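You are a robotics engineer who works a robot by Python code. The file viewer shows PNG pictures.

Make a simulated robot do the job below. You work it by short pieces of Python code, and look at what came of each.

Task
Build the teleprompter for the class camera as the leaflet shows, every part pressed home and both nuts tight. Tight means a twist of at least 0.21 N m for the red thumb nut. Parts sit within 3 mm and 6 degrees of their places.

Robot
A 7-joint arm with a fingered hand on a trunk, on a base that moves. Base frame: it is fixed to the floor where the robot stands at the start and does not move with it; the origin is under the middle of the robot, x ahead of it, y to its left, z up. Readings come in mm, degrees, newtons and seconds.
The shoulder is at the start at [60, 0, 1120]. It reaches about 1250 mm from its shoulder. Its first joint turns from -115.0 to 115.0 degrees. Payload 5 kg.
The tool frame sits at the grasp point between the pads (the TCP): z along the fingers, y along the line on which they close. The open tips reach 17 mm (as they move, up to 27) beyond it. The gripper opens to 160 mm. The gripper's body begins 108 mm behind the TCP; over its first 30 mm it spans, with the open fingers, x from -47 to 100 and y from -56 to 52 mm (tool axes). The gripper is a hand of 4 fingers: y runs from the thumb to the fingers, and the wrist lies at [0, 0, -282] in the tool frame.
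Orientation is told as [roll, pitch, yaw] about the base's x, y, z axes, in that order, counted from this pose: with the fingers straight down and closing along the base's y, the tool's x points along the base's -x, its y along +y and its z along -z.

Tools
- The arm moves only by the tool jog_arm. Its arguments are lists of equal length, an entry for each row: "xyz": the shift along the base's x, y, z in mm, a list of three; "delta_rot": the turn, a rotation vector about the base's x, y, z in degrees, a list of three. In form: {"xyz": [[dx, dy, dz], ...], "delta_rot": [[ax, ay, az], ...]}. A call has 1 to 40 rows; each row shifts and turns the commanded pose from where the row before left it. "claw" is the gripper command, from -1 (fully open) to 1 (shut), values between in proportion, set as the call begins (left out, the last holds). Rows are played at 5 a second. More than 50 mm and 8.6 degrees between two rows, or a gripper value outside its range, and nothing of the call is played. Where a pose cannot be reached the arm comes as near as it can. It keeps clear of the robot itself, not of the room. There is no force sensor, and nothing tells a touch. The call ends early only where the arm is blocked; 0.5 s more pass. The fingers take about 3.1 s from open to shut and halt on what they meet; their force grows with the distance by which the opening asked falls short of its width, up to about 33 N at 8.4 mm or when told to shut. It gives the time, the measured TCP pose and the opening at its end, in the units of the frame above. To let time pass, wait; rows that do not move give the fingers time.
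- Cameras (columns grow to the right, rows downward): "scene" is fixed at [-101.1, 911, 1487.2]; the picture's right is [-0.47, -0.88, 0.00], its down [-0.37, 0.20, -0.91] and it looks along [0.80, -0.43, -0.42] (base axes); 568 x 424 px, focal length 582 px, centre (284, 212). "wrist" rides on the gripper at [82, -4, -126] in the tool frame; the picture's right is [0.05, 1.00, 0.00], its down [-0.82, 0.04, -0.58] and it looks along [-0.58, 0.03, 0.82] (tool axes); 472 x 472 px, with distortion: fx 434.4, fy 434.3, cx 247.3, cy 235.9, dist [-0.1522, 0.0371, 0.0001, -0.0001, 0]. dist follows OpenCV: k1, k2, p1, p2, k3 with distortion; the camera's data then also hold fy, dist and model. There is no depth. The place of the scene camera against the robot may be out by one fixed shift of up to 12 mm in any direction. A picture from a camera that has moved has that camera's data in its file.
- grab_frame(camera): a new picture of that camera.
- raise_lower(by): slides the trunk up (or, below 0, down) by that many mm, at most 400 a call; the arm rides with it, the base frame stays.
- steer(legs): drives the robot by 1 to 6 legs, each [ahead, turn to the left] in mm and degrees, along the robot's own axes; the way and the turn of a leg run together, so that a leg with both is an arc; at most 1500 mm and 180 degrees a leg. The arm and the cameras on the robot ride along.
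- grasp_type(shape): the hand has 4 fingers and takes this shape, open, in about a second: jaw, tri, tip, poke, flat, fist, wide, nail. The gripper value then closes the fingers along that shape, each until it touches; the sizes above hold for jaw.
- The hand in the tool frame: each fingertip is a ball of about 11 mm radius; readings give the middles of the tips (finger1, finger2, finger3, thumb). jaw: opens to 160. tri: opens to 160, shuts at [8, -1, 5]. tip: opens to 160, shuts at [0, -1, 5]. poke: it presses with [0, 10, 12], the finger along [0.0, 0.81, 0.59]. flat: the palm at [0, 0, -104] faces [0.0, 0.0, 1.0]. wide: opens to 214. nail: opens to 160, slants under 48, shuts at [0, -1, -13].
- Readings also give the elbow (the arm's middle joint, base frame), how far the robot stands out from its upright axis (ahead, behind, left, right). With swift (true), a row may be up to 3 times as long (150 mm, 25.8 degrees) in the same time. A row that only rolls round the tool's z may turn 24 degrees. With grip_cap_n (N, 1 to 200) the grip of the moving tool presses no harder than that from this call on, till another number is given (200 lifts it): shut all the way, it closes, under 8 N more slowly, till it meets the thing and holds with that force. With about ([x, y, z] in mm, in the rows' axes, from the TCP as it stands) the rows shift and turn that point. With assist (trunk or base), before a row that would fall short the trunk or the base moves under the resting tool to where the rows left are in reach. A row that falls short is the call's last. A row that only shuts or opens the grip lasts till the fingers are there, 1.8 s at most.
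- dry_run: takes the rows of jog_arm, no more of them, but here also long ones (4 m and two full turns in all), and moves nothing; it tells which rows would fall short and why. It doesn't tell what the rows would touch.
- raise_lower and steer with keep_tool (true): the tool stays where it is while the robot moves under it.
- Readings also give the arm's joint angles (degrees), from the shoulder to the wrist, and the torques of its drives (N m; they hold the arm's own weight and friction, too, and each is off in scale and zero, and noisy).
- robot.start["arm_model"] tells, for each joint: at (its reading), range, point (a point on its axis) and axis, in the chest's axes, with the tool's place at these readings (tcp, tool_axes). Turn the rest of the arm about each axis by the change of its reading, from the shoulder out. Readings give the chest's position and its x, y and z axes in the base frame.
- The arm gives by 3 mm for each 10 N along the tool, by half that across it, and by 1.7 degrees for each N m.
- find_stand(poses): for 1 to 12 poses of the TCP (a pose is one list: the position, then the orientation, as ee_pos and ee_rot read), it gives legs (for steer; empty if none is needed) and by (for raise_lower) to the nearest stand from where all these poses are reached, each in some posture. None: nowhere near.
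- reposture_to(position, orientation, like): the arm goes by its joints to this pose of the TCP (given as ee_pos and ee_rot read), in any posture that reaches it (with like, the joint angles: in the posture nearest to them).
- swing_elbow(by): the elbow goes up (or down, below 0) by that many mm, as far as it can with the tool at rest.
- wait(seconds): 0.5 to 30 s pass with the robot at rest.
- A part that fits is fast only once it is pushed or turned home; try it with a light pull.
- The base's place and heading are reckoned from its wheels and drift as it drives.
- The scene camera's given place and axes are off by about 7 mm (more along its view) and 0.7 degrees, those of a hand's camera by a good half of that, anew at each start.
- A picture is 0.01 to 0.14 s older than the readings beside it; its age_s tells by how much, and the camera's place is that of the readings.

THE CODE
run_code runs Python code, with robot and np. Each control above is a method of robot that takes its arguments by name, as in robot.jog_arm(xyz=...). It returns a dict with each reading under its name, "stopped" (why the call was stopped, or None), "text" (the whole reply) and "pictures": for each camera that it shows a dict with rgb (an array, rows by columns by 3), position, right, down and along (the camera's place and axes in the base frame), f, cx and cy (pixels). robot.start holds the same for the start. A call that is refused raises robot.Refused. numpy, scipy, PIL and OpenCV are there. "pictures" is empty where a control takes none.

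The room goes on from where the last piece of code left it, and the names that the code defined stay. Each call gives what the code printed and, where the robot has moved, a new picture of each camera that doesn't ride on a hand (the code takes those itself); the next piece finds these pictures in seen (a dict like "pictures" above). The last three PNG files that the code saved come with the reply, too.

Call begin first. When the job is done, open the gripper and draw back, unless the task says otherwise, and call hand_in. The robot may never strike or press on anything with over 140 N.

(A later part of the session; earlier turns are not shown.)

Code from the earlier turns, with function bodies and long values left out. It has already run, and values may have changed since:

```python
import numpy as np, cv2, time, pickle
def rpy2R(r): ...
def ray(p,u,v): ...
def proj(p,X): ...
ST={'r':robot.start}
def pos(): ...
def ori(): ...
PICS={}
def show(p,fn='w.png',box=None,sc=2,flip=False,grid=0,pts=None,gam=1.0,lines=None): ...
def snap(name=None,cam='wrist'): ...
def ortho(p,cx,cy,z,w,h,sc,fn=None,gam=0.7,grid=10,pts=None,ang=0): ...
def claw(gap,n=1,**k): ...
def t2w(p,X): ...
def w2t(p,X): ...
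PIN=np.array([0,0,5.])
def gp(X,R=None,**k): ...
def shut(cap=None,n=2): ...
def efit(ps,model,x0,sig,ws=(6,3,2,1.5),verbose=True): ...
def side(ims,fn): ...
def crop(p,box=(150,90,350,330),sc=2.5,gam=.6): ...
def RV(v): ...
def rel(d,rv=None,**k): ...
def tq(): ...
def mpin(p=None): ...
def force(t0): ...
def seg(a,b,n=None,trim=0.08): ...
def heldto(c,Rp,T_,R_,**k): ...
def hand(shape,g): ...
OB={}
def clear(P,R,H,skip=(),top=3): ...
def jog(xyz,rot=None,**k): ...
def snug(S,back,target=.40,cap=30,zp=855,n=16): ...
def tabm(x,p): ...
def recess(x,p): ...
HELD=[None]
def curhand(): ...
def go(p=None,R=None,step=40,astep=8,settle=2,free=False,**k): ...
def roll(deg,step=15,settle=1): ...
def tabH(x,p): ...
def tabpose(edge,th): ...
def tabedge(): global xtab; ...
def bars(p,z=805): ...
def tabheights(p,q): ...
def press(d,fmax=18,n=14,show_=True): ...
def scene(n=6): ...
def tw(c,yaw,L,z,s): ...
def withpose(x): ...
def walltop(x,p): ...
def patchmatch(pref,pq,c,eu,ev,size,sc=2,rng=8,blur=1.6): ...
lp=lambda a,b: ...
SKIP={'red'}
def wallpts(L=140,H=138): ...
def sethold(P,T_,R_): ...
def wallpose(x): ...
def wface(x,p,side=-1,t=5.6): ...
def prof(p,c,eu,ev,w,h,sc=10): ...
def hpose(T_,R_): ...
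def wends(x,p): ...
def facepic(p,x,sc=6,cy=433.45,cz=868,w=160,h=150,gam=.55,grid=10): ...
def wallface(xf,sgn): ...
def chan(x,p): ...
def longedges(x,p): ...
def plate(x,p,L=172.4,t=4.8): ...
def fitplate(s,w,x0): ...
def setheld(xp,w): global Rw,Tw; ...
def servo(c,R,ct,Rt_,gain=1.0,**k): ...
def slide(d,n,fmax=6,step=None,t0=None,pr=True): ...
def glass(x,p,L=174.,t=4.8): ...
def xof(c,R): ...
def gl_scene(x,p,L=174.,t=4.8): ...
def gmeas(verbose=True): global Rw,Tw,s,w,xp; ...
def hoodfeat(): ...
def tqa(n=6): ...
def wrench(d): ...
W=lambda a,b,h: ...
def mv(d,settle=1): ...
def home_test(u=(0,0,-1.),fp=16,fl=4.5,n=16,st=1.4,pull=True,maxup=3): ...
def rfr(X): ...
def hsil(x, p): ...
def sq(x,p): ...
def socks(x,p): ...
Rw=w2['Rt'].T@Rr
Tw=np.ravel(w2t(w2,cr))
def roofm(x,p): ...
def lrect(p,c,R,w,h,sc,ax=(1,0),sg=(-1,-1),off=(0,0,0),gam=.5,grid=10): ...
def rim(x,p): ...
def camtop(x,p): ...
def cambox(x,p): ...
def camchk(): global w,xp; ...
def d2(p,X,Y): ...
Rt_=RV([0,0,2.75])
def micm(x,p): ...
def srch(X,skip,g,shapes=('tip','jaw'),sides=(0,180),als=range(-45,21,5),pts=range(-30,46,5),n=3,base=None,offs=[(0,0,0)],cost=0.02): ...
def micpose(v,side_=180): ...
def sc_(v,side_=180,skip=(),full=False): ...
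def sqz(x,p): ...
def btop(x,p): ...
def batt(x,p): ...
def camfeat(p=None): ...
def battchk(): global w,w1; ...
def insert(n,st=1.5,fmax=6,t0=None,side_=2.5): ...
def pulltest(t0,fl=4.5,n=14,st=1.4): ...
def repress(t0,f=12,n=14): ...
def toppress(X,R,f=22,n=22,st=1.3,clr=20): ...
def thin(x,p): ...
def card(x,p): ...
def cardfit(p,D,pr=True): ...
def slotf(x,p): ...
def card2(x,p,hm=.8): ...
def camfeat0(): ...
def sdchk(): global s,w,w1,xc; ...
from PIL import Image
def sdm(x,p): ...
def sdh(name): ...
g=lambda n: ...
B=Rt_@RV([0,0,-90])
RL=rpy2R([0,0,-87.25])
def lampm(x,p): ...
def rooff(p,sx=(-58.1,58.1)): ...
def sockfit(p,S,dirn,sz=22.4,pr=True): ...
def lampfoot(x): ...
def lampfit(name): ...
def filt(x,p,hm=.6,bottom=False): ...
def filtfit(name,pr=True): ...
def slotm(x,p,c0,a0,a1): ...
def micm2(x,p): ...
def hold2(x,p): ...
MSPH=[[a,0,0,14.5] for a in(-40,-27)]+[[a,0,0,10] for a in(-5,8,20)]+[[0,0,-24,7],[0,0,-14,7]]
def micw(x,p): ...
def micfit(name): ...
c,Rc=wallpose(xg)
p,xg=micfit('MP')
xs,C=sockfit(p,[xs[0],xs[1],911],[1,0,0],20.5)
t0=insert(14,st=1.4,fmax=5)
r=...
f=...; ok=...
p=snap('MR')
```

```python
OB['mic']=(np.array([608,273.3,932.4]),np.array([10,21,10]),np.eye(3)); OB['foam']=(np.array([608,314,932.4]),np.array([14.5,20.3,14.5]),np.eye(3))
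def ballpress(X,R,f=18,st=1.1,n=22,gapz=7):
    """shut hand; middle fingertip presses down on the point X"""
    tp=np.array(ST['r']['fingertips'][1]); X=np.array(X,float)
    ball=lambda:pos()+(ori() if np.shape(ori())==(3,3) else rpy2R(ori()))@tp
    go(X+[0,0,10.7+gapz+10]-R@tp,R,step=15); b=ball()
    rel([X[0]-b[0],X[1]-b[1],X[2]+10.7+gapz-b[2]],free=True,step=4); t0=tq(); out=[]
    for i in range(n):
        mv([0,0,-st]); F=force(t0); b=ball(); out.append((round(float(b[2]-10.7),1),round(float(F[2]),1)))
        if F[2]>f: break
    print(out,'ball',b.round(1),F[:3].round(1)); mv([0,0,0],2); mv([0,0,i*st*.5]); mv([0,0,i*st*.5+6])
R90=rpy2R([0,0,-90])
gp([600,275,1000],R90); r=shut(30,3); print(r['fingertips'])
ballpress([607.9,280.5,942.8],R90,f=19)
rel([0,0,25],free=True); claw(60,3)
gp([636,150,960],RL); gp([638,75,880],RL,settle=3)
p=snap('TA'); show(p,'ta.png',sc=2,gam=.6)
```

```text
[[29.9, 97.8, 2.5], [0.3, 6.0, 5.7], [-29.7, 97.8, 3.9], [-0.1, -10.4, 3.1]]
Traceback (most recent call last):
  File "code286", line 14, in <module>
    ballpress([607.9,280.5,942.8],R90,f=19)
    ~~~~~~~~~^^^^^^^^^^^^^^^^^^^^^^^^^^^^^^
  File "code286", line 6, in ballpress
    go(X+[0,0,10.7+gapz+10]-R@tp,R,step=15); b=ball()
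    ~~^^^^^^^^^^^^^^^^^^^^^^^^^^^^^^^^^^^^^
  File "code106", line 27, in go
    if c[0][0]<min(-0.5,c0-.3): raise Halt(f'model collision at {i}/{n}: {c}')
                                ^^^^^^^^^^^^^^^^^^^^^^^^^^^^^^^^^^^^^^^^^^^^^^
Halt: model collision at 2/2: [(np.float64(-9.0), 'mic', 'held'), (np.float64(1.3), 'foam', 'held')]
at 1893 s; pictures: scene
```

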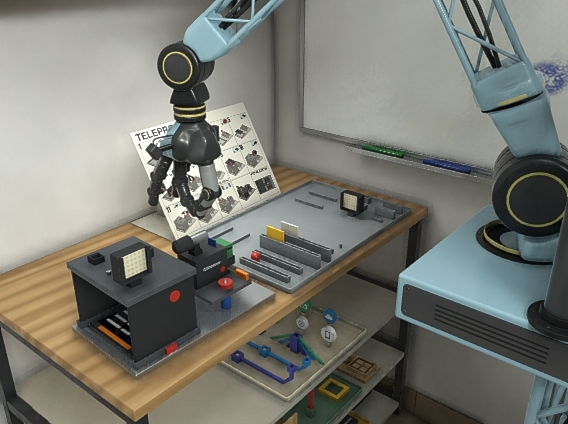

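```python
HELD[0]=None
ballpress([607.9,280.5,942.8],R90,f=19)
rel([0,0,25],free=True); claw(60,3)
gp([636,150,960],RL); gp([638,75,880],RL,settle=3)
p=snap('TA'); show(p,'ta.png',sc=2,gam=.6)
```

```text
[(949.1, 0.6), (948.4, 0.6), (947.3, -0.6), (945.5, -0.6), (945.1, -0.8), (944.9, 1.7), (944.6, 8.0), (944.6, 6.1), (943.2, 8.2), (943.0, 11.0), (942.8, 13.3), (942.7, 16.6), (942.7, 19.9)] ball [607.1 280.9 953.4] [-0.9 -0.6 19.9]
at 1910 s; pictures: scene, ta.png
```

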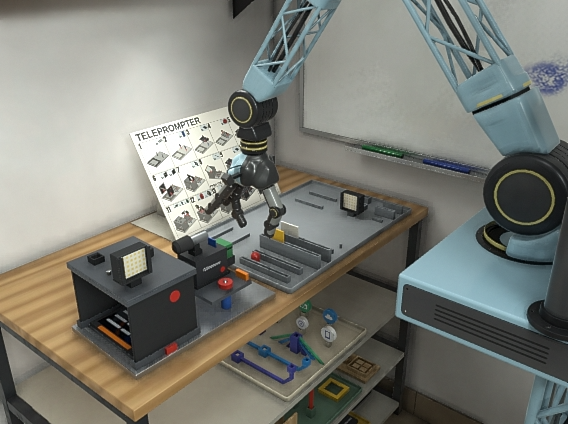

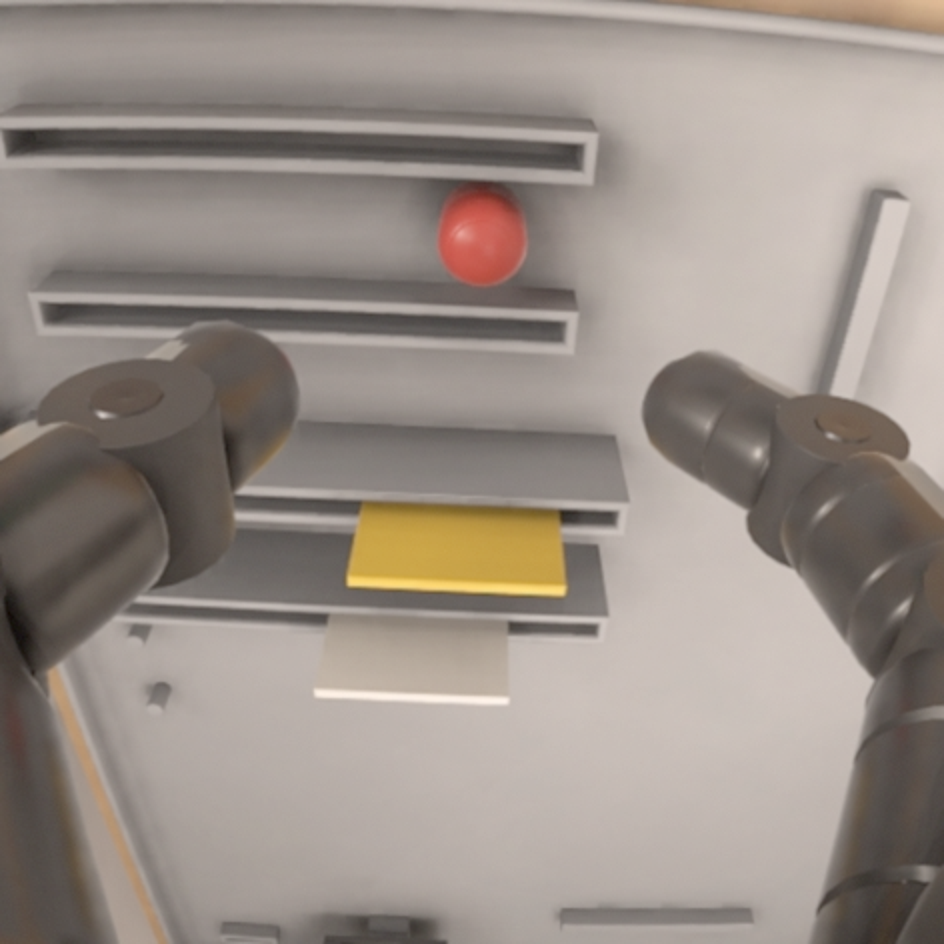

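```python
def tallym(x,p,zb=785.4,base=True):
    cx,cy,r,h1,rd=x[:5]; b=np.array([cx,cy,zb]); c=b+[0,0,h1]; v=p['position']-c; d=np.linalg.norm(v); v/=d
    s=np.cross([0,0,1],v); s/=np.linalg.norm(s); u=np.cross(v,s); hdir=np.cross(s,[0,0,1]); hdir*=np.sign(hdir@v)
    t=np.radians(np.linspace(15,165,16)); 
    # ellipsoid dome outline (radius r, height rd)
    S=np.diag([r,r,rd]); vv=np.linalg.solve(S,v); vv/=np.linalg.norm(vv); uu=np.cross(vv,s); uu*=np.sign(uu[2])
    C=[c+(np.cos(t)[:,None]*s+np.sin(t)[:,None]*uu)@S]
    C+=[seg(b+r*s,c+r*s,4,.15),seg(b-r*s,c-r*s,4,.15)]
    if base: C+=[b+r*(np.cos(t)[:,None]*s+np.sin(t)[:,None]*hdir)]
    return C
vis=[]
for n,q in PICS.items():
    if q['cam']!='wrist': continue
    X=np.array([638.4,79.1,800]); 
    if (X-q['position'])@q['along']<60: continue
    u,v=proj(q,X)[0]; d=np.linalg.norm(X-q['position'])
    if 25<u<447 and 25<v<447 and d<420 and (X-q['position'])@q['along']/d>.75: vis.append((n,round(d),round(np.degrees(np.arccos((q['position'][2]-800)/d)))))
print(vis)
ims=[]
for n,_,_ in vis[-10:]:
    q=PICS[n]; u,v=proj(q,[638.4,79.1,800])[0].astype(int); ims.append(cv2.resize((255*(q['rgb'][max(v-30,0):v+30,max(u-30,0):u+30]/255.)**.6).astype(np.uint8),(180,180),interpolation=cv2.INTER_CUBIC))
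side(ims,'tb.png')
xt=efit([PICS['TA']],tallym,[638.4,79.1,10,14,10],[2,2,1,3,.5],ws=(4,2.5,1.5))
show(PICS['TA'],'tc.png',box=(200,75,290,160),sc=9,gam=.6,lines=[proj(PICS['TA'],C) for C in tallym(xt,PICS['TA'])])
```

```text
[('T60', 346, 4), ('Y0', 378, 12), ('Y1', 363, 8), ('Y2', 382, 19), ('Y3', 366, 9), ('Y4', 379, 18), ('Y5', 377, 22), ('Y12', 396, 51), ('g0', 158, 3), ('g1', 288, 70), ('g2', 307, 65), ('Z0', 409, 26), ('Z1', 370, 6), ('w0', 288, 26), ('w6', 354, 32), ('w9', 316, 25), ('w9b', 303, 26), ('J0', 326, 29), ('J1', 339, 33), ('SDa', 354, 32), ('SDc', 344, 31), ('SDg', 352, 32), ('TA', 220, 20)]
fit [638.47  79.06  11.07  15.86   9.98] med|res| 0.14 px, n 40/40
at 1910 s; pictures: tb.png, tc.png
```

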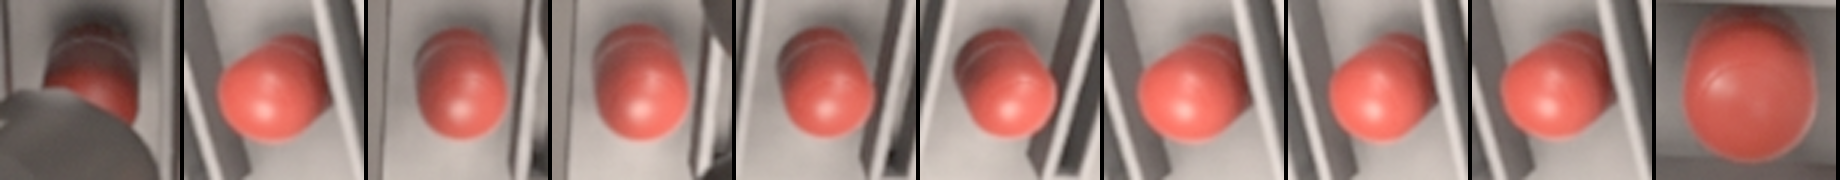

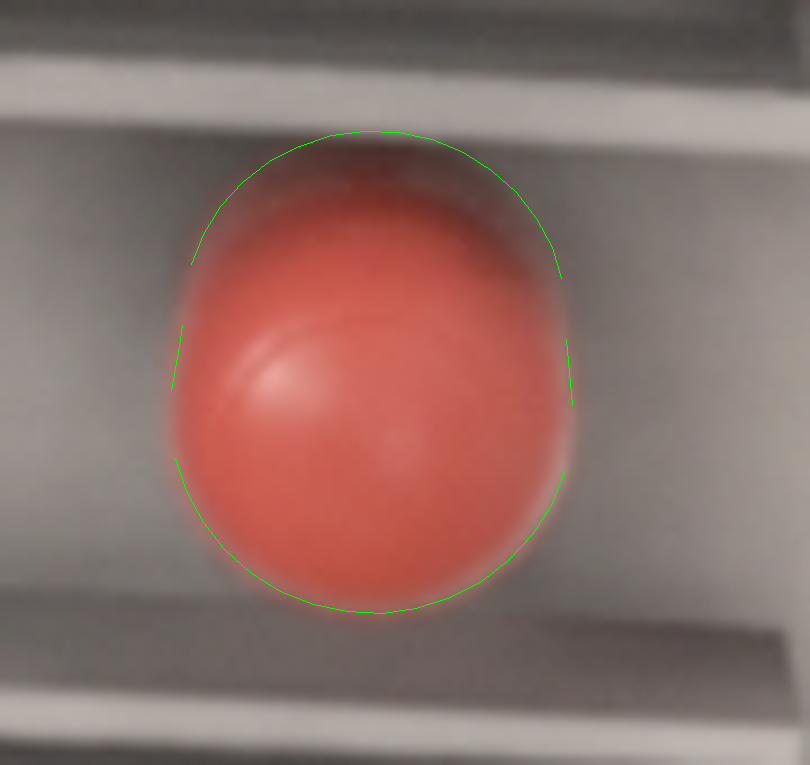

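```python
ps=[PICS[n] for n in('TA','J0','J1','w9','w9b','SDa','SDg','w6')]
xt2=efit(ps,lambda x,p:tallym(x,p,base=False),xt,[2,2,1,3,2],ws=(3,2,1.5))
ims=[]
for n in('g1','g2','Y12','J0','SDa'):
    q=PICS[n]; u,v=proj(q,[638.4,79.1,800])[0].astype(int)
    show(q,'tmp.png',box=(max(u-32,0),max(v-32,0),u+32,v+32),sc=5,gam=.6,lines=[proj(q,C) for C in tallym(xt2,q)]); ims.append(np.array(Image.open('tmp.png')))
side(ims,'td.png')
ims=[]
for n in('Q0','Q1','R0','R1','R2','U1','LF'):
    q=PICS[n]; X=np.array([608.4,478.5,942]); u,v=proj(q,X)[0].astype(int); print(n,q['position'],u,v)
    if not(25<u<447 and 25<v<447): continue
    show(q,'tmp.png',box=(u-20,v-20,u+20,v+20),sc=7,gam=.6,pts=proj(q,[[608.4,478.5,938.2],[608.4,478.5,946]])); ims.append(np.array(Image.open('tmp.png')))
side(ims,'te.png')
```

```text
fit [638.54  78.76  10.92  15.25  11.44] med|res| 0.26 px, n 192/192
Q0 [ 607.99  540.57 1160.02] 240 84
Q1 [ 607.12  471.12 1161.73] 250 -69
R0 [ 499.5  -192.73 1039.72] 7624 785
R1 [ 560.25 -191.99 1040.38] 22405 200
R2 [ 633.34  -60.04 1039.85] 242 1189
U1 [ 606.69  201.72 1085.73] 218 451
LF [ 474.92  466.8  1167.49] 251 203
at 1910 s; pictures: td.png, tmp.png, te.png
```

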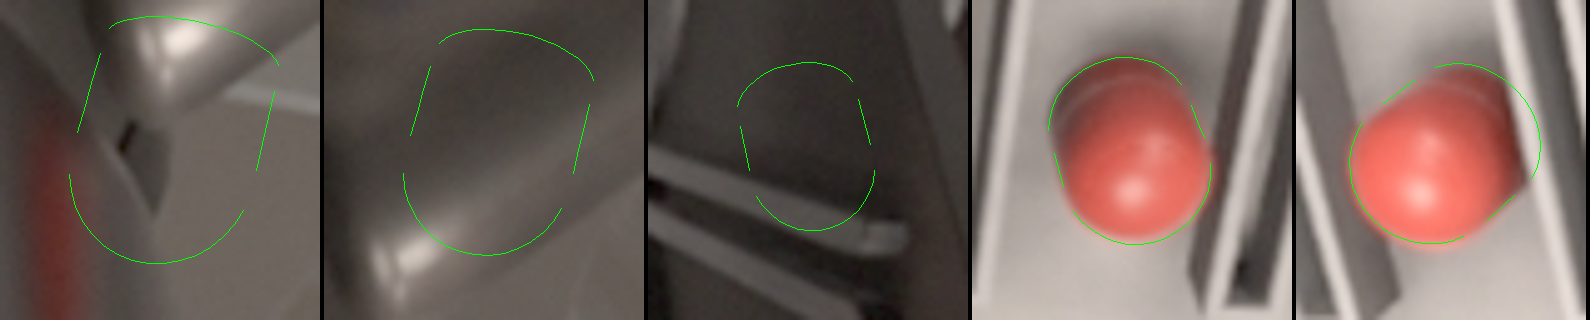

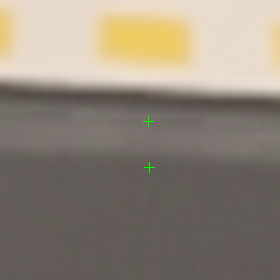

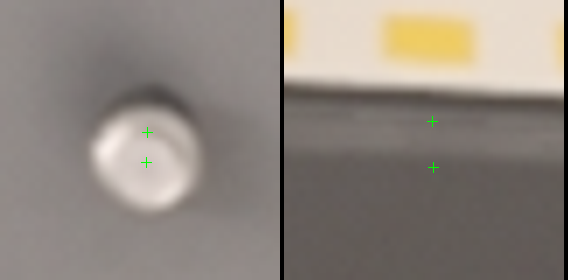

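```python
def onz(p,u,v,z):
    o,w=ray(p,u,v); return o+w*(z-o[2])/w[2]
p=PICS['TA']
for uv in[(442,98.5),(454.5,99.5),(416,197),(427,199)]: print(onz(p,*uv,795))
print(onz(p,437.5,95.5,785.4))
for uv in[(299,66),(297,92),(289,155),(286,177)]: print(onz(p,*uv,800))
ortho(PICS['T60'],720,60,795,200,220,4,'tf.png')
```

```text
[738.62 100.78 795.  ]
[745.44 101.27 795.  ]
[742.64  43.13 795.  ]
[749.66  42.61 795.  ]
[740.37  99.61 785.4 ]
[662.85 108.13 800.  ]
[663.86  95.75 800.  ]
[665.03  62.6  800.  ]
[665.4  49.8 800. ]
at 1910 s; pictures: tf.png
```

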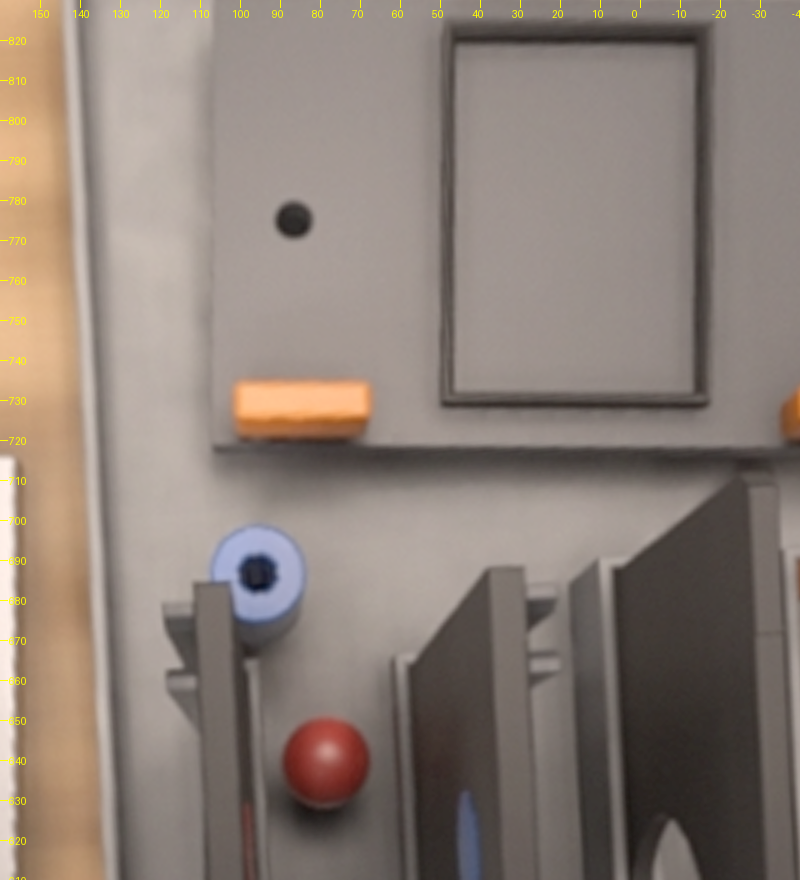

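```python
OB['rail']=(np.array([746.5,23,790.]),np.array([3.6,78.5,5.]),Rt_)
RT=B@RV([5,0,0])@rpy2R([0,0,0]); TX=np.array([638.5,78.9,800.])
SKIP.add('tally')
print(clear(TX-RT@PIN,RT,hand('tip',33),SKIP,5))
claw(33,4)
gp(TX+[-1,-2.5,35],RT); m=mpin(); rel(TX+[0,0,18]-m,step=8); m=mpin(); print(m)
p=snap('TB'); xt3=efit([p],lambda x,p:tallym(x,p,base=False),xt2,[2,2,.05,.05,.05],ws=(3,2,1.5))
rel(np.array([xt3[0]+.7,xt3[1],805])-m,step=5,free=True); t0=tq()
for i in range(5):
    mv([0,0,-1.3]); f=force(t0); print(mpin().round(1),f[:3].round(1))
    if f[2]>2.5 or mpin()[2]<800: break
p=snap('TC'); xt4=efit([p],lambda x,p:tallym(x,p,base=False),xt3,[2,2,.05,.05,.05],ws=(3,2,1.5))
show(p,'tg.png',box=(120,80,360,300),sc=4,gam=.6,lines=[proj(p,C) for C in tallym(xt4,p)])
```

```text
[(np.float64(1.0), 'floor', 'thumb'), (np.float64(3.1), 'redH', 'thumb'), (np.float64(4.0), 'table', 'thumb'), (np.float64(4.9), 'rail', 'f3idle'), (np.float64(8.2), 'blueH', 'thumb')]
[639.71  78.57 817.02]
fit [638.89  79.6   11.12  15.25  11.44] med|res| 0.25 px, n 24/24
[637.2  77.7 804.4] [ 0.1 -0.4  1.2]
[639.4  78.7 802.8] [-0.7  0.3  1. ]
[639.5  79.2 801.6] [ 0.1 -0.3 -0.5]
[639.5  79.3 801.5] [-0.2 -0.   3.2]
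fit [638.99  79.63  11.19  15.25  11.44] med|res| 0.14 px, n 24/24
at 1917 s; pictures: scene, tg.png
```

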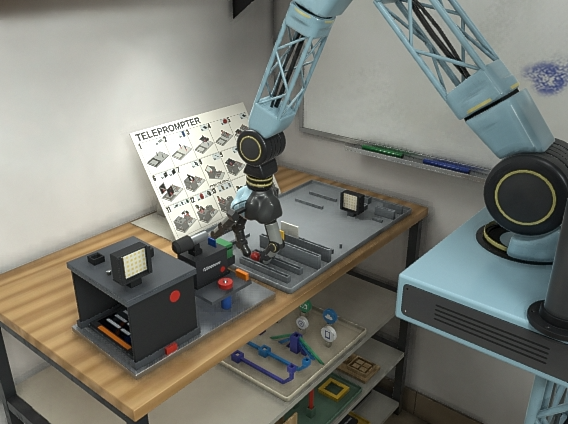

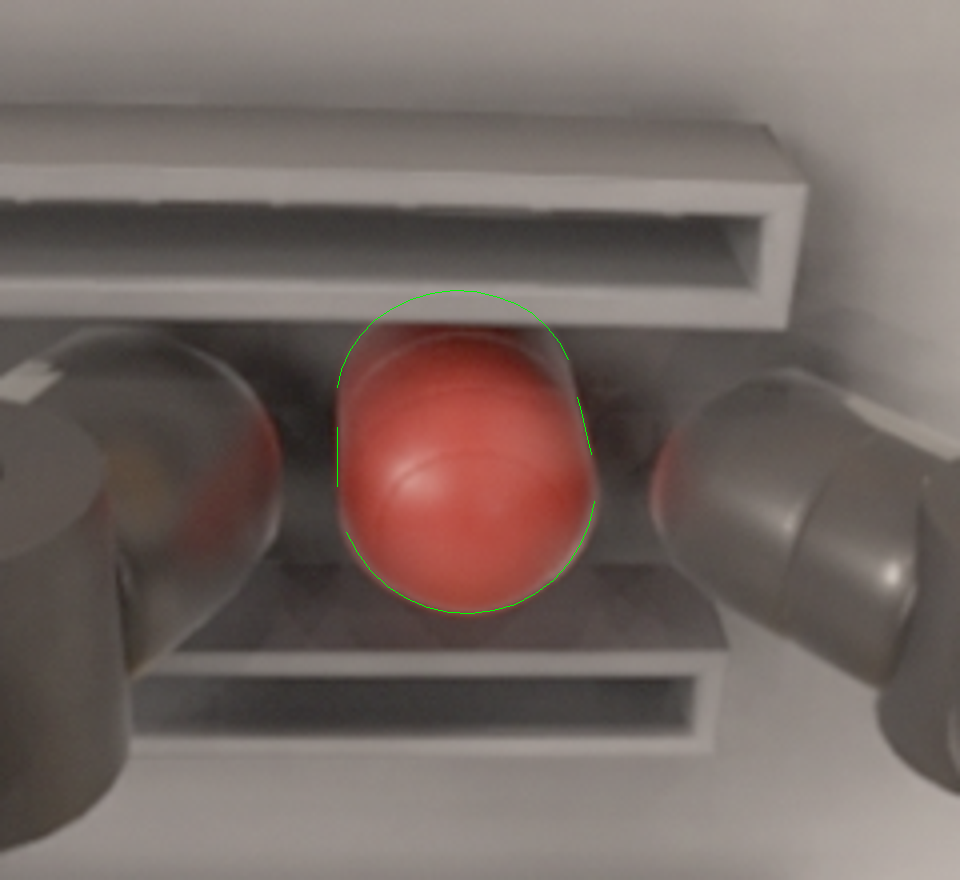

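```python
mv([0,0,1.4],2); print(mpin(),force(t0)[:3])
r=shut(6,4); print(r['finger_gap'],r['fingertips'],force(t0)[:3])
r=shut(14,3); print(r['finger_gap'],r['fingertips'],force(t0)[:3])
p=snap('TD'); xt5=efit([p],lambda x,p:tallym(x,p,base=False),xt4,[2,2,.05,.05,.05],ws=(3,2,1.5))
Tw=np.ravel(w2t(p,np.array([xt5[0],xt5[1],785.4]))); Rw=p['Rt'].T.copy(); print(Tw)
for i in range(6):
    mv([0,0,4]); print(mpin().round(1),force(t0)[:3].round(1))
mv([0,0,0],1); p2=snap('TE')
show(p2,'th.png',box=(120,60,360,280),sc=4,gam=.6,lines=[proj(p,C) for C in tallym(xt5,p)]); print(ST['r']['fingertips'])
```

```text
[639.33  77.66 801.8 ] [ 1.14 -0.21  2.03]
16.7 [[30.1, 101.4, 1.5], [0.1, 18.3, 5.5], [-29.9, 102.4, 1.6], [-0.8, -21.8, 4.2]] [0.1  0.51 0.5 ]
15.9 [[30.1, 102.5, 2.2], [0.6, 18.6, 5.7], [-29.7, 96.4, 4.9], [-0.3, -20.5, 4.2]] [-0.24 -0.1  -1.11]
fit [637.84  78.86  11.17  15.25  11.44] med|res| 0.72 px, n 24/24
[ 0.85 -1.62 19.77]
[639.3  77.9 805.3] [-0.1  0.3 -1.1]
[638.6  77.5 809.2] [-0.7 -0.4  1.7]
[639.8  78.5 813.2] [ 0.5 -0.4 -0.7]
[638.5  77.6 817.8] [-0.3 -0.1  1.2]
[638.6  78.1 821.4] [ 0.1 -0.3 -1. ]
[638.7  78.7 825.4] [-0.3  0.2 -1.4]
[[30.1, 102.5, 2.2], [0.6, 18.6, 5.7], [-29.7, 96.4, 4.9], [-0.3, -20.5, 4.2]]
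at 1925 s; pictures: scene, th.png
```

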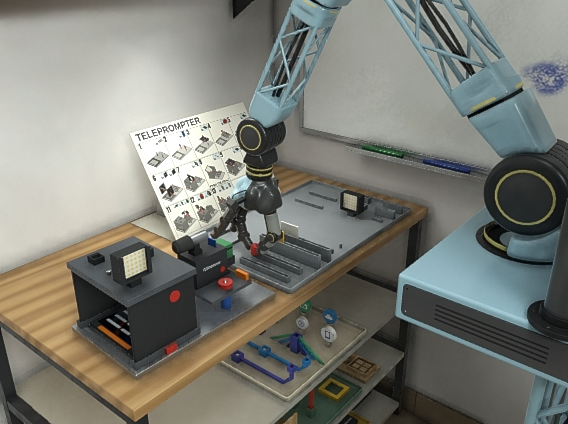

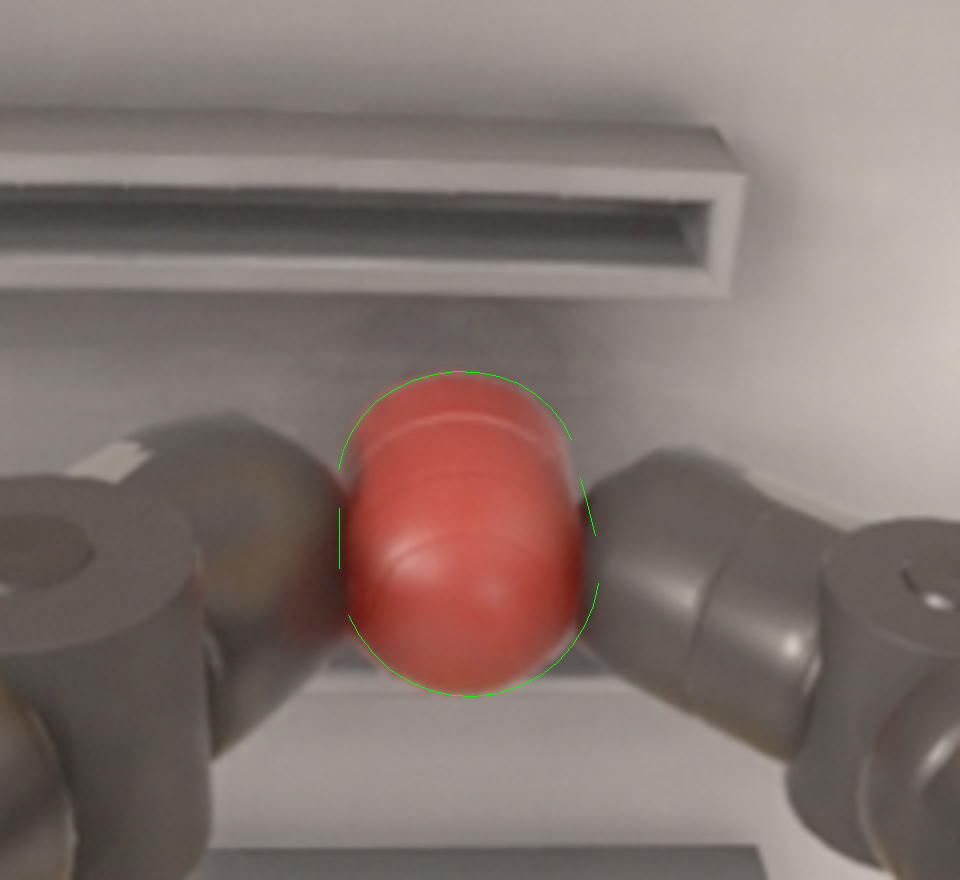

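```python
OB.pop('tally'); SKIP.clear(); sethold([[0,0,11,11],[0,0,16,11]],Tw,Rw)
rel([0,0,60],step=20); Rq=RV([0,0,87.25])
heldto([630,100,1000],RV([0,0,40]),Tw,Rw); heldto([620,300,1030],Rq,Tw,Rw); heldto([615,470,1025],Rq,Tw,Rw); heldto([612,475,985],Rq,Tw,Rw,settle=3)
p=snap('TF'); print(hpose(Tw,Rw))
show(p,'ti.png',sc=2,gam=.6,pts=proj(p,[[608.4,478.5,938.2],[608.4,478.5,946]]))
```

```text
(array([613.75, 476.99, 982.97]), array([ 0.14,  0.13, 87.37]))
at 1933 s; pictures: scene, ti.png
```

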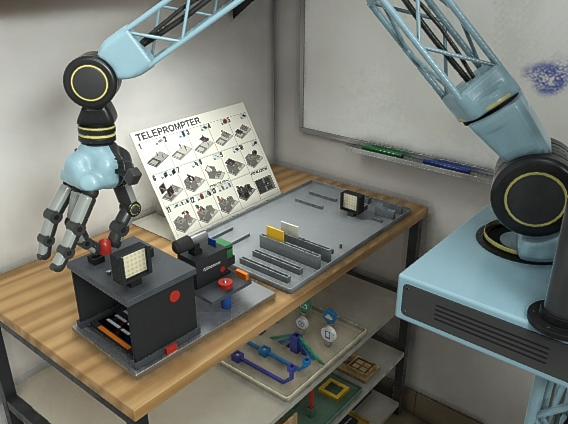

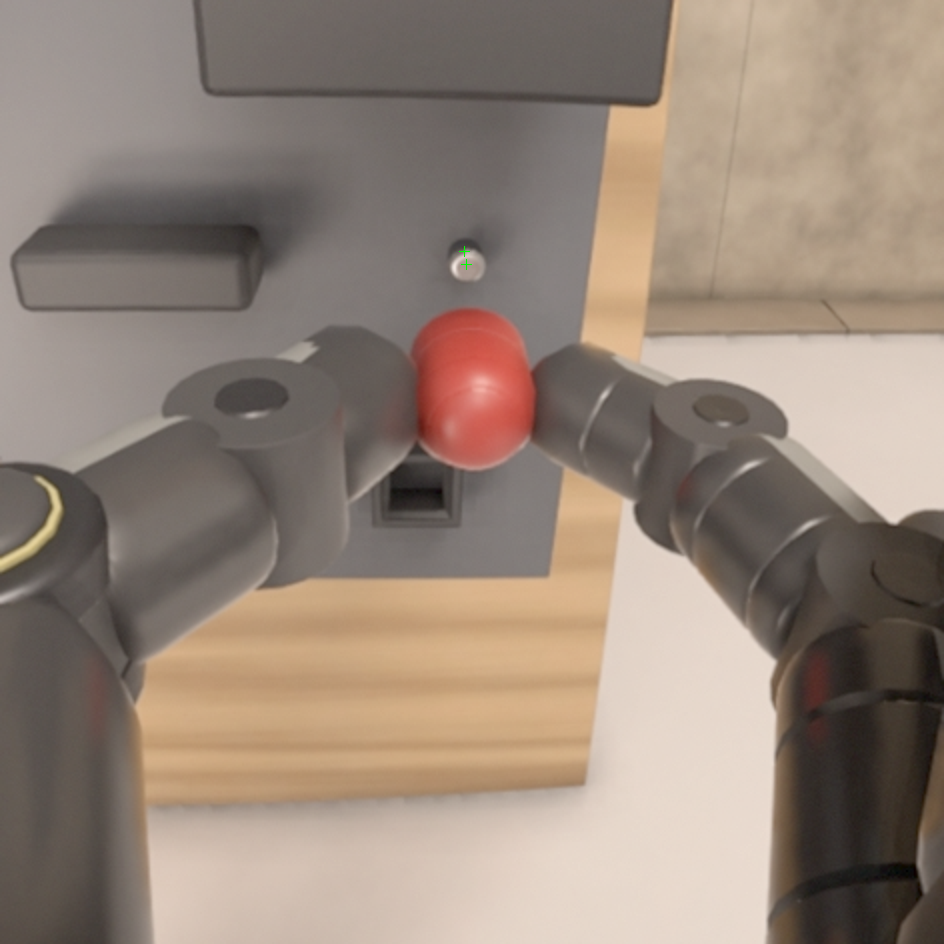

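```python
h=hpose(Tw,Rw)[0]; rel([608.4-h[0]+3,478.6-h[1],963-h[2]],step=8,free=True); mv([0,0,0],1)
p=snap('TG'); bc=np.ravel(t2w(p,Tw)); print(bc)
def pinm(x,p):
    cx,cy,r,h=x; b=np.array([cx,cy,938.2]); c=b+[0,0,h]; v=p['position']-c; s=np.cross([0,0,1],v); s/=np.linalg.norm(s); hd=np.cross(s,[0,0,1]); hd*=np.sign(hd@v)
    t=np.radians(np.linspace(15,165,10))
    return [b+r*(np.cos(t)[:,None]*s+np.sin(t)[:,None]*hd),c+r*(np.cos(t)[:,None]*s-np.sin(t)[:,None]*hd),seg(b+r*s,c+r*s,3,.2),seg(b-r*s,c-r*s,3,.2)]
for n in('Q0','TF','TG'): xp=efit([PICS[n]],pinm,[608.4,478.5,4,7],[1.5,1.5,.3,1.5],ws=(2,1.5))
mt=lambda x,p:[tallym([x[0],x[1],x[2],15.25,11.44],p,zb=bc[2])[3]]
xb_=efit([p],mt,[bc[0],bc[1],11.1],[1,1,.05],ws=(2,1.5))
show(p,'tj.png',box=(180,100,300,250),sc=7,gam=.6,lines=[proj(p,C) for C in pinm(xp,p)+mt(xb_,p)+tallym([bc[0],bc[1],11.1,15.25,11.44],p,zb=bc[2])[:1]])
```

```text
[611.28 479.65 963.37]
fit [608.48 478.58   3.46   6.85] med|res| 0.13 px, n 24/26
fit [608.82 478.8    3.63   7.48] med|res| 0.29 px, n 25/26
fit [609.31 478.95   3.87   7.37] med|res| 0.06 px, n 20/26
fit [611.74 479.42  11.08] med|res| 0.12 px, n 16/16
at 1935 s; pictures: scene, tj.png
```

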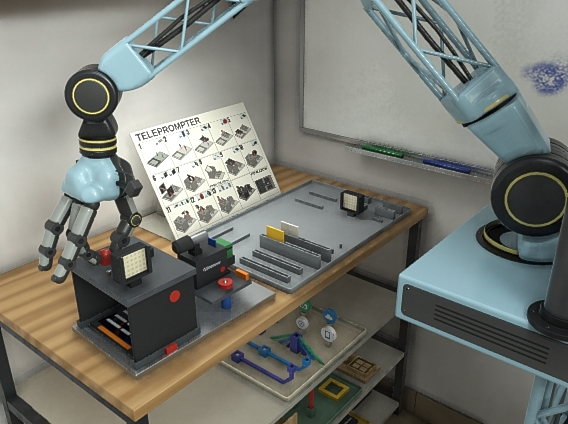

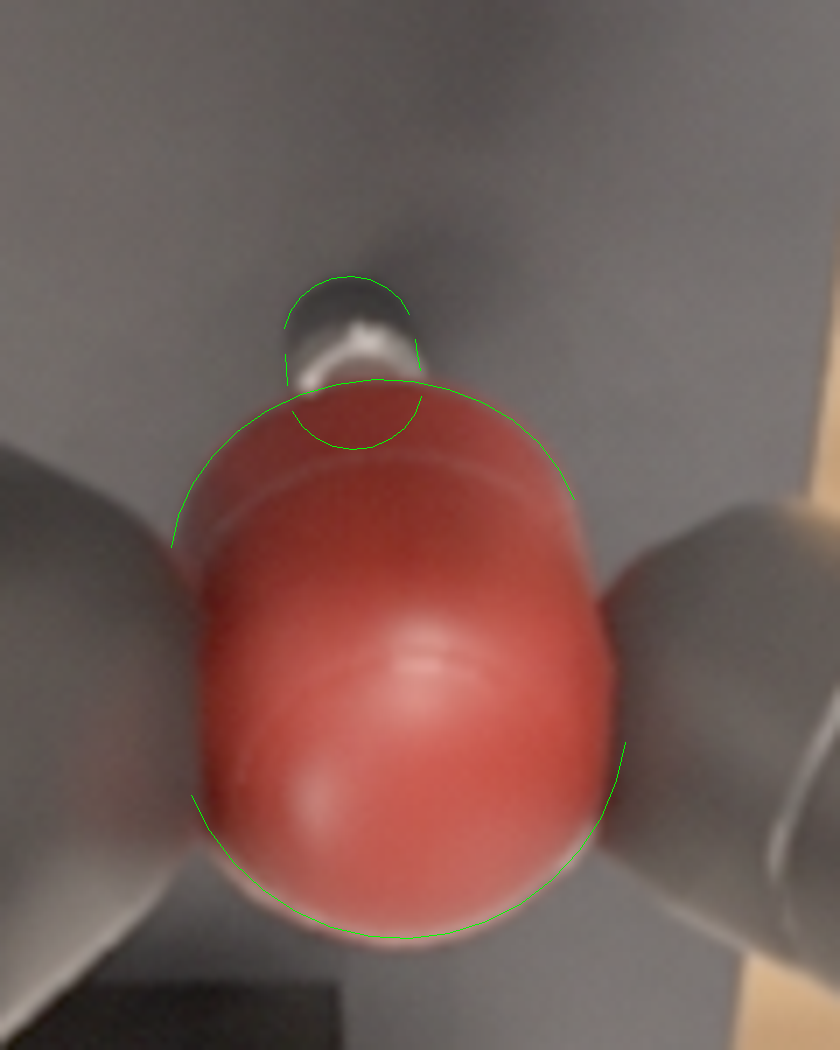

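```python
Tw=np.ravel(w2t(p,np.array([611.6,479.5,bc[2]])))
rel([-2.8,-.6,-13],free=True,step=5); print(hpose(Tw,Rw))
t0=insert(12,st=1.3,fmax=4,side_=1.8)
p=snap('TH'); bc=np.ravel(t2w(p,Tw)); print(bc)
show(p,'tk.png',box=(150,90,330,260),sc=5,gam=.6,lines=[proj(p,C) for C in tallym([608.8,478.8,11.1,15.25,11.44],p,zb=938.2)])
```

```text
(array([607.51, 477.77, 949.77]), array([ 0.14,  0.13, 87.27]))
[607.7 478.4 948.7] [-0.3  0.2  0.2]
[607.8 477.9 947.7] [0.6 0.2 1.4]
[606.9 478.  945.9] [0.6 0.  1. ]
[608.  478.6 944.8] [-0.2  0.4  1.5]
[607.7 478.6 944.5] [1.7 1.7 1.4]
[608.2 477.9 942. ] [1.2 2.7 2.1]
[608.6 477.2 940. ] [-0.4  0.5  1.4]
[608.7 478.8 940.1] [-0.5  0.4  2. ]
[608.8 478.9 939.9] [-1.2 -0.3  4.3]
[608.37 478.84 939.74]
at 1942 s; pictures: scene, tk.png
```

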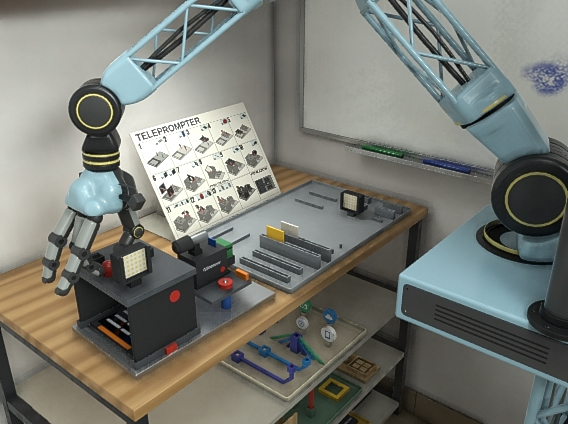

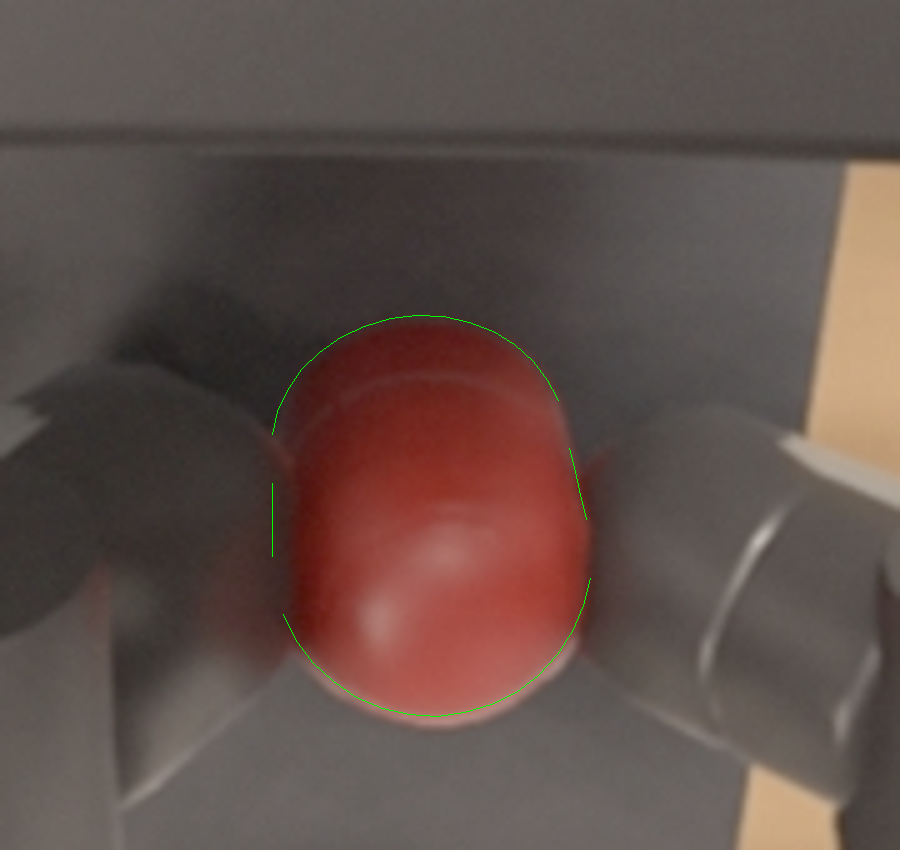

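```python
mv([0,0,1.3],1); r=claw(36,4); print(r['finger_gap'],r['fingertips']); HELD[0]=None
assert r['fingertips'][1][1]>24 and r['fingertips'][3][1]<-25
mv([0,0,4],1); print(force(t0)[:3]); rel([0,0,30],free=True,step=8)
R00=rpy2R([0,0,0]); gp([608,474,992],R00,settle=3)
p=snap('TI'); mt2=lambda x,p:tallym([x[0],x[1],11.1,15.25,11.44],p,zb=x[2])
xa=efit([p],mt2,[608.6,478.8,939.],[1.5,1.5,.01],ws=(3,2,1.5))
OB.pop('pin'); OB['tally']=(np.array([608.5,478.7,951.6]),np.array([11,11,13.4]),np.eye(3))
r=shut(30,3); print(r['fingertips'])
ballpress([xa[0],xa[1],966],R00,f=19,st=1.0,gapz=5)
rel([0,0,12],free=True); claw(40,3); gp([608,474,992],R00,settle=3)
p2=snap('TJ'); xa2=efit([p2],mt2,xa,[1.5,1.5,.01],ws=(3,2,1.5))
side([crop(p,(190,60,300,200),5),crop(p2,(190,60,300,200),5)],'tl.png')
```

```text
37.6 [[30.1, 120.2, -10.7], [0.1, 28.2, 7.1], [-30.2, 125.7, -15.4], [-0.3, -30.9, 2.7]]
[1.18 8.19 1.86]
fit [608.99 478.9  939.  ] med|res| 0.22 px, n 40/40
[[30.1, 96.8, 4.5], [-0.3, 5.9, 6.1], [-30.1, 101.8, 2.3], [-0.1, -10.0, 2.5]]
[(969.7, 1.4), (969.0, 0.3), (968.3, 1.5), (967.0, 1.3), (967.2, 0.5), (965.2, 3.1), (965.1, 3.9), (965.0, 7.0), (964.8, 10.2), (965.5, 12.5), (965.4, 15.2), (965.2, 16.1), (965.2, 20.1)] ball [609.  479.  975.9] [-1.5 -1.1 20.1]
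fit [608.54 479.49 939.  ] med|res| 0.19 px, n 40/40
at 1964 s; pictures: scene, tl.png
```

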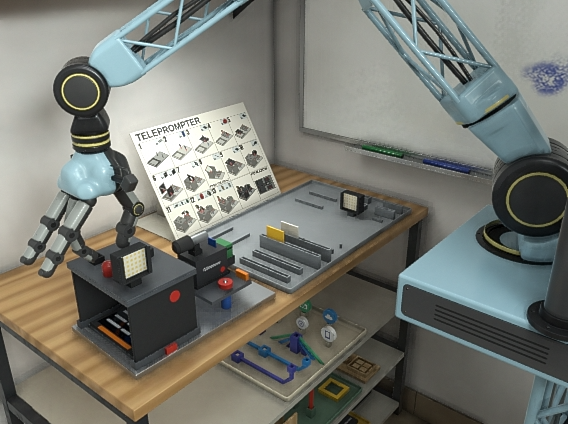

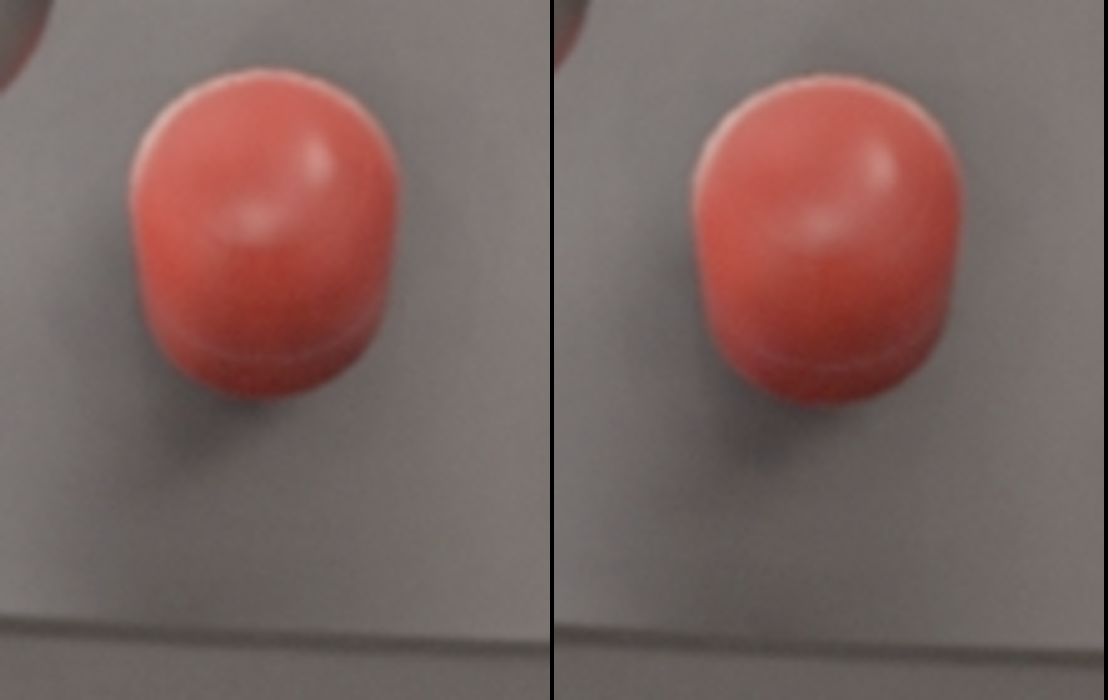

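```python
claw(31,3); SKIP.add('tally'); Rr=rpy2R([2,0,0])
gp([608.5-1,478.8-2.5,972],Rr); m=mpin(); rel(np.array([608.7,479.8,960])-m,step=5,free=True); t0=tq()
for i in range(6):
    mv([0,0,-1.1]); f=force(t0); print(mpin().round(1),f[:3].round(1))
    if f[2]>2.5 or mpin()[2]<955: break
mv([0,0,1.2],2); t0=tq(); r=shut(10,3); print(r['finger_gap'],r['fingertips'],force(t0)[:3])
for j in range(3):
    f=force(t0)
    if abs(f[1])>1.3 or abs(f[0])>1.3: mv([np.clip(f[0]*.25,-1,1),np.clip(f[1]*.25,-1,1),0],2); print('side',force(t0)[:3].round(1))
p=snap('TK'); z0=mpin()[2]
for j in range(7):
    mv([0,0,.7],2); f=force(t0); print(round(mpin()[2]-z0,1),f[:3].round(1))
    if f[2]<-2.8: break
p2=snap('TL'); side([crop(p,(170,40,310,260),4),crop(p2,(170,40,310,260),4)],'tm.png')
mv([0,0,-.7*(j+1)],2); print(force(t0)[:3])
```

```text
[608.2 481.1 959.1] [-0.2  0.   0.8]
[609.  480.2 958.7] [-0.   0.3 -0.1]
[607.9 480.5 956.5] [ 0.   0.1 -0.1]
[609.  479.4 955.7] [ 0.   0.3 -0.6]
[608.2 480.4 955.1] [ 0.8  0.1 -0.1]
[608.9 480.1 953.2] [-0.  -0.2 -0.9]
17.7 [[30.6, 102.2, 2.0], [0.2, 17.9, 6.0], [-29.6, 94.8, 4.7], [0.4, -21.9, 4.5]] [ 0.37 -0.3  -0.55]
0.1 [ 2.4  1.6 -2.4]
0.3 [ 0.2 -0.2 -3.8]
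[ 2.76  1.2  -2.66]
at 1977 s; pictures: scene, tm.png
```

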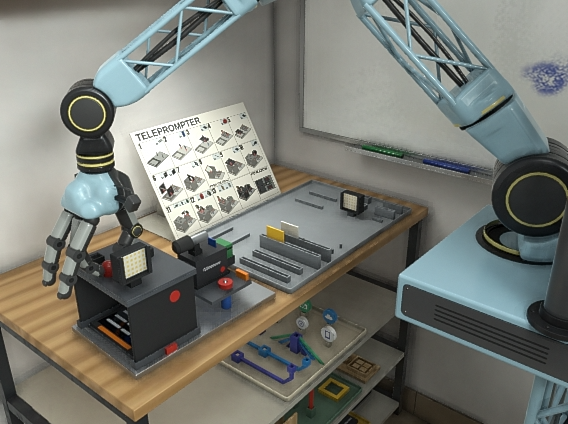

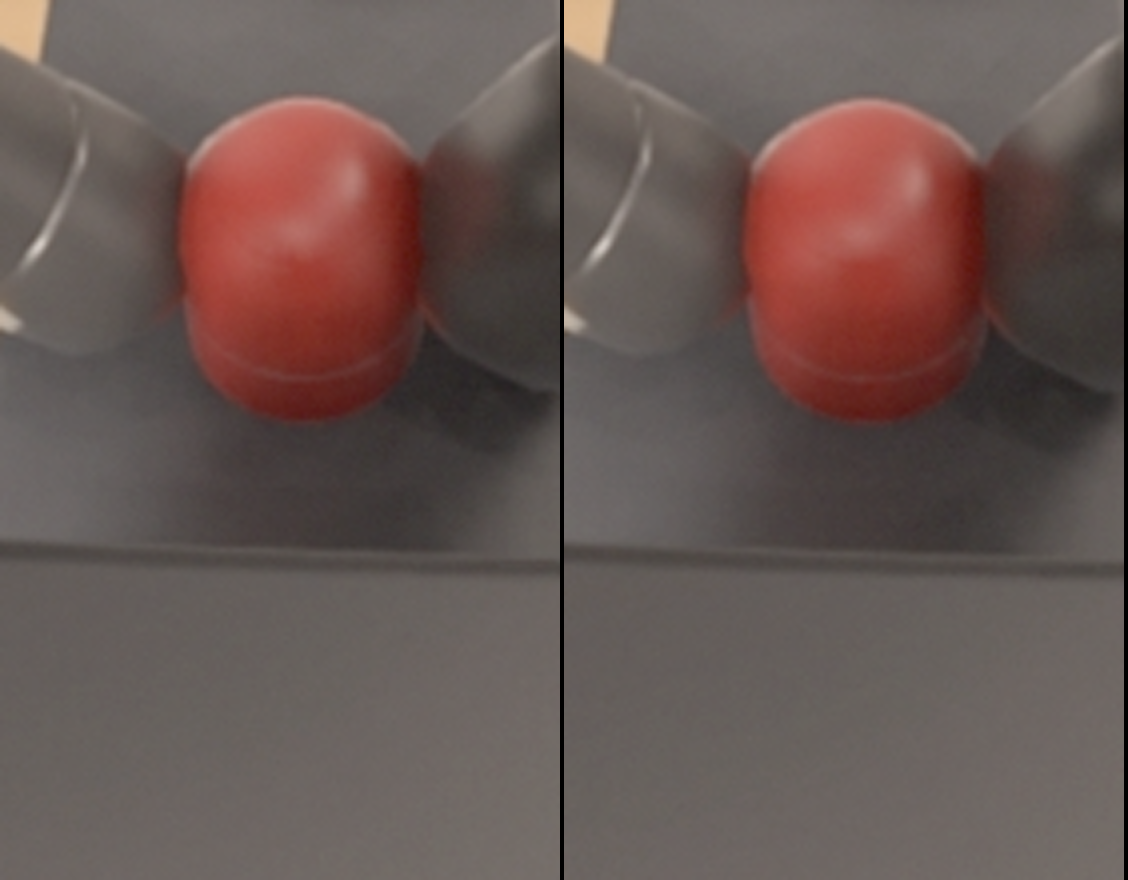

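```python
mv([0,0,-1],1); r=claw(30,4); print(r['finger_gap'],r['fingertips'],force(t0)[:3]); 
assert r['fingertips'][1][1]>22 and r['fingertips'][3][1]<-24
mv([0,0,4],1); print(force(t0)[:3]); rel([0,0,30],free=True,step=8); SKIP.clear()
gp([608,473,994],R00); shut(30,3); ballpress([608.7,479,965.5],R00,f=17,st=1.1,gapz=4)
rel([0,0,60],free=True); claw(78,4,grip_cap_n=20); gp([549.5,466,1040],R00,settle=3)
p=snap('LJ'); xl=efit([p],lampm,[550.3,468.5,1004.6,90,0,0],[1.5,1.5,1,1,1,1],ws=(4,2.5,1.5))
SKIP.add('L2'); m=mpin(); rel(np.array([xl[0],xl[1]+.7,1010])-m,step=12); m=mpin(); rel(np.array([xl[0],xl[1]+.7,xl[2]-15])-m,step=8); print(mpin())
p=snap('LK'); xl=efit([p],lampm,xl,[1.5,1.5,1,1,1,1],ws=(4,2.5,1.5))
show(p,'lj.png',sc=2,gam=.6,lines=[proj(p,C) for C in lampm(xl,p)])
```

```text
29.7 [[29.9, 124.6, -15.6], [0.0, 26.1, 7.0], [-29.8, 124.3, -14.1], [-0.1, -28.5, 4.3]] [ 0.82  0.17 -0.18]
[ 0.32 -0.04 -0.51]
[(965.5, 0.2), (965.7, 0.3), (965.1, 2.5), (965.0, 5.8), (965.9, 7.4), (965.9, 11.0), (965.7, 12.4), (965.6, 16.3), (965.6, 15.4), (965.4, 20.7)] ball [608.  479.3 976.1] [-1.4  1.4 20.7]
fit [ 550.97  468.55 1006.68   90.69    0.01   -0.13] med|res| 0.18 px, n 78/82
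[550.72 469.87 989.63]
fit [ 549.84  469.08 1005.49   90.83   -0.24    0.16] med|res| 0.22 px, n 82/82
at 2000 s; pictures: scene, lj.png
```

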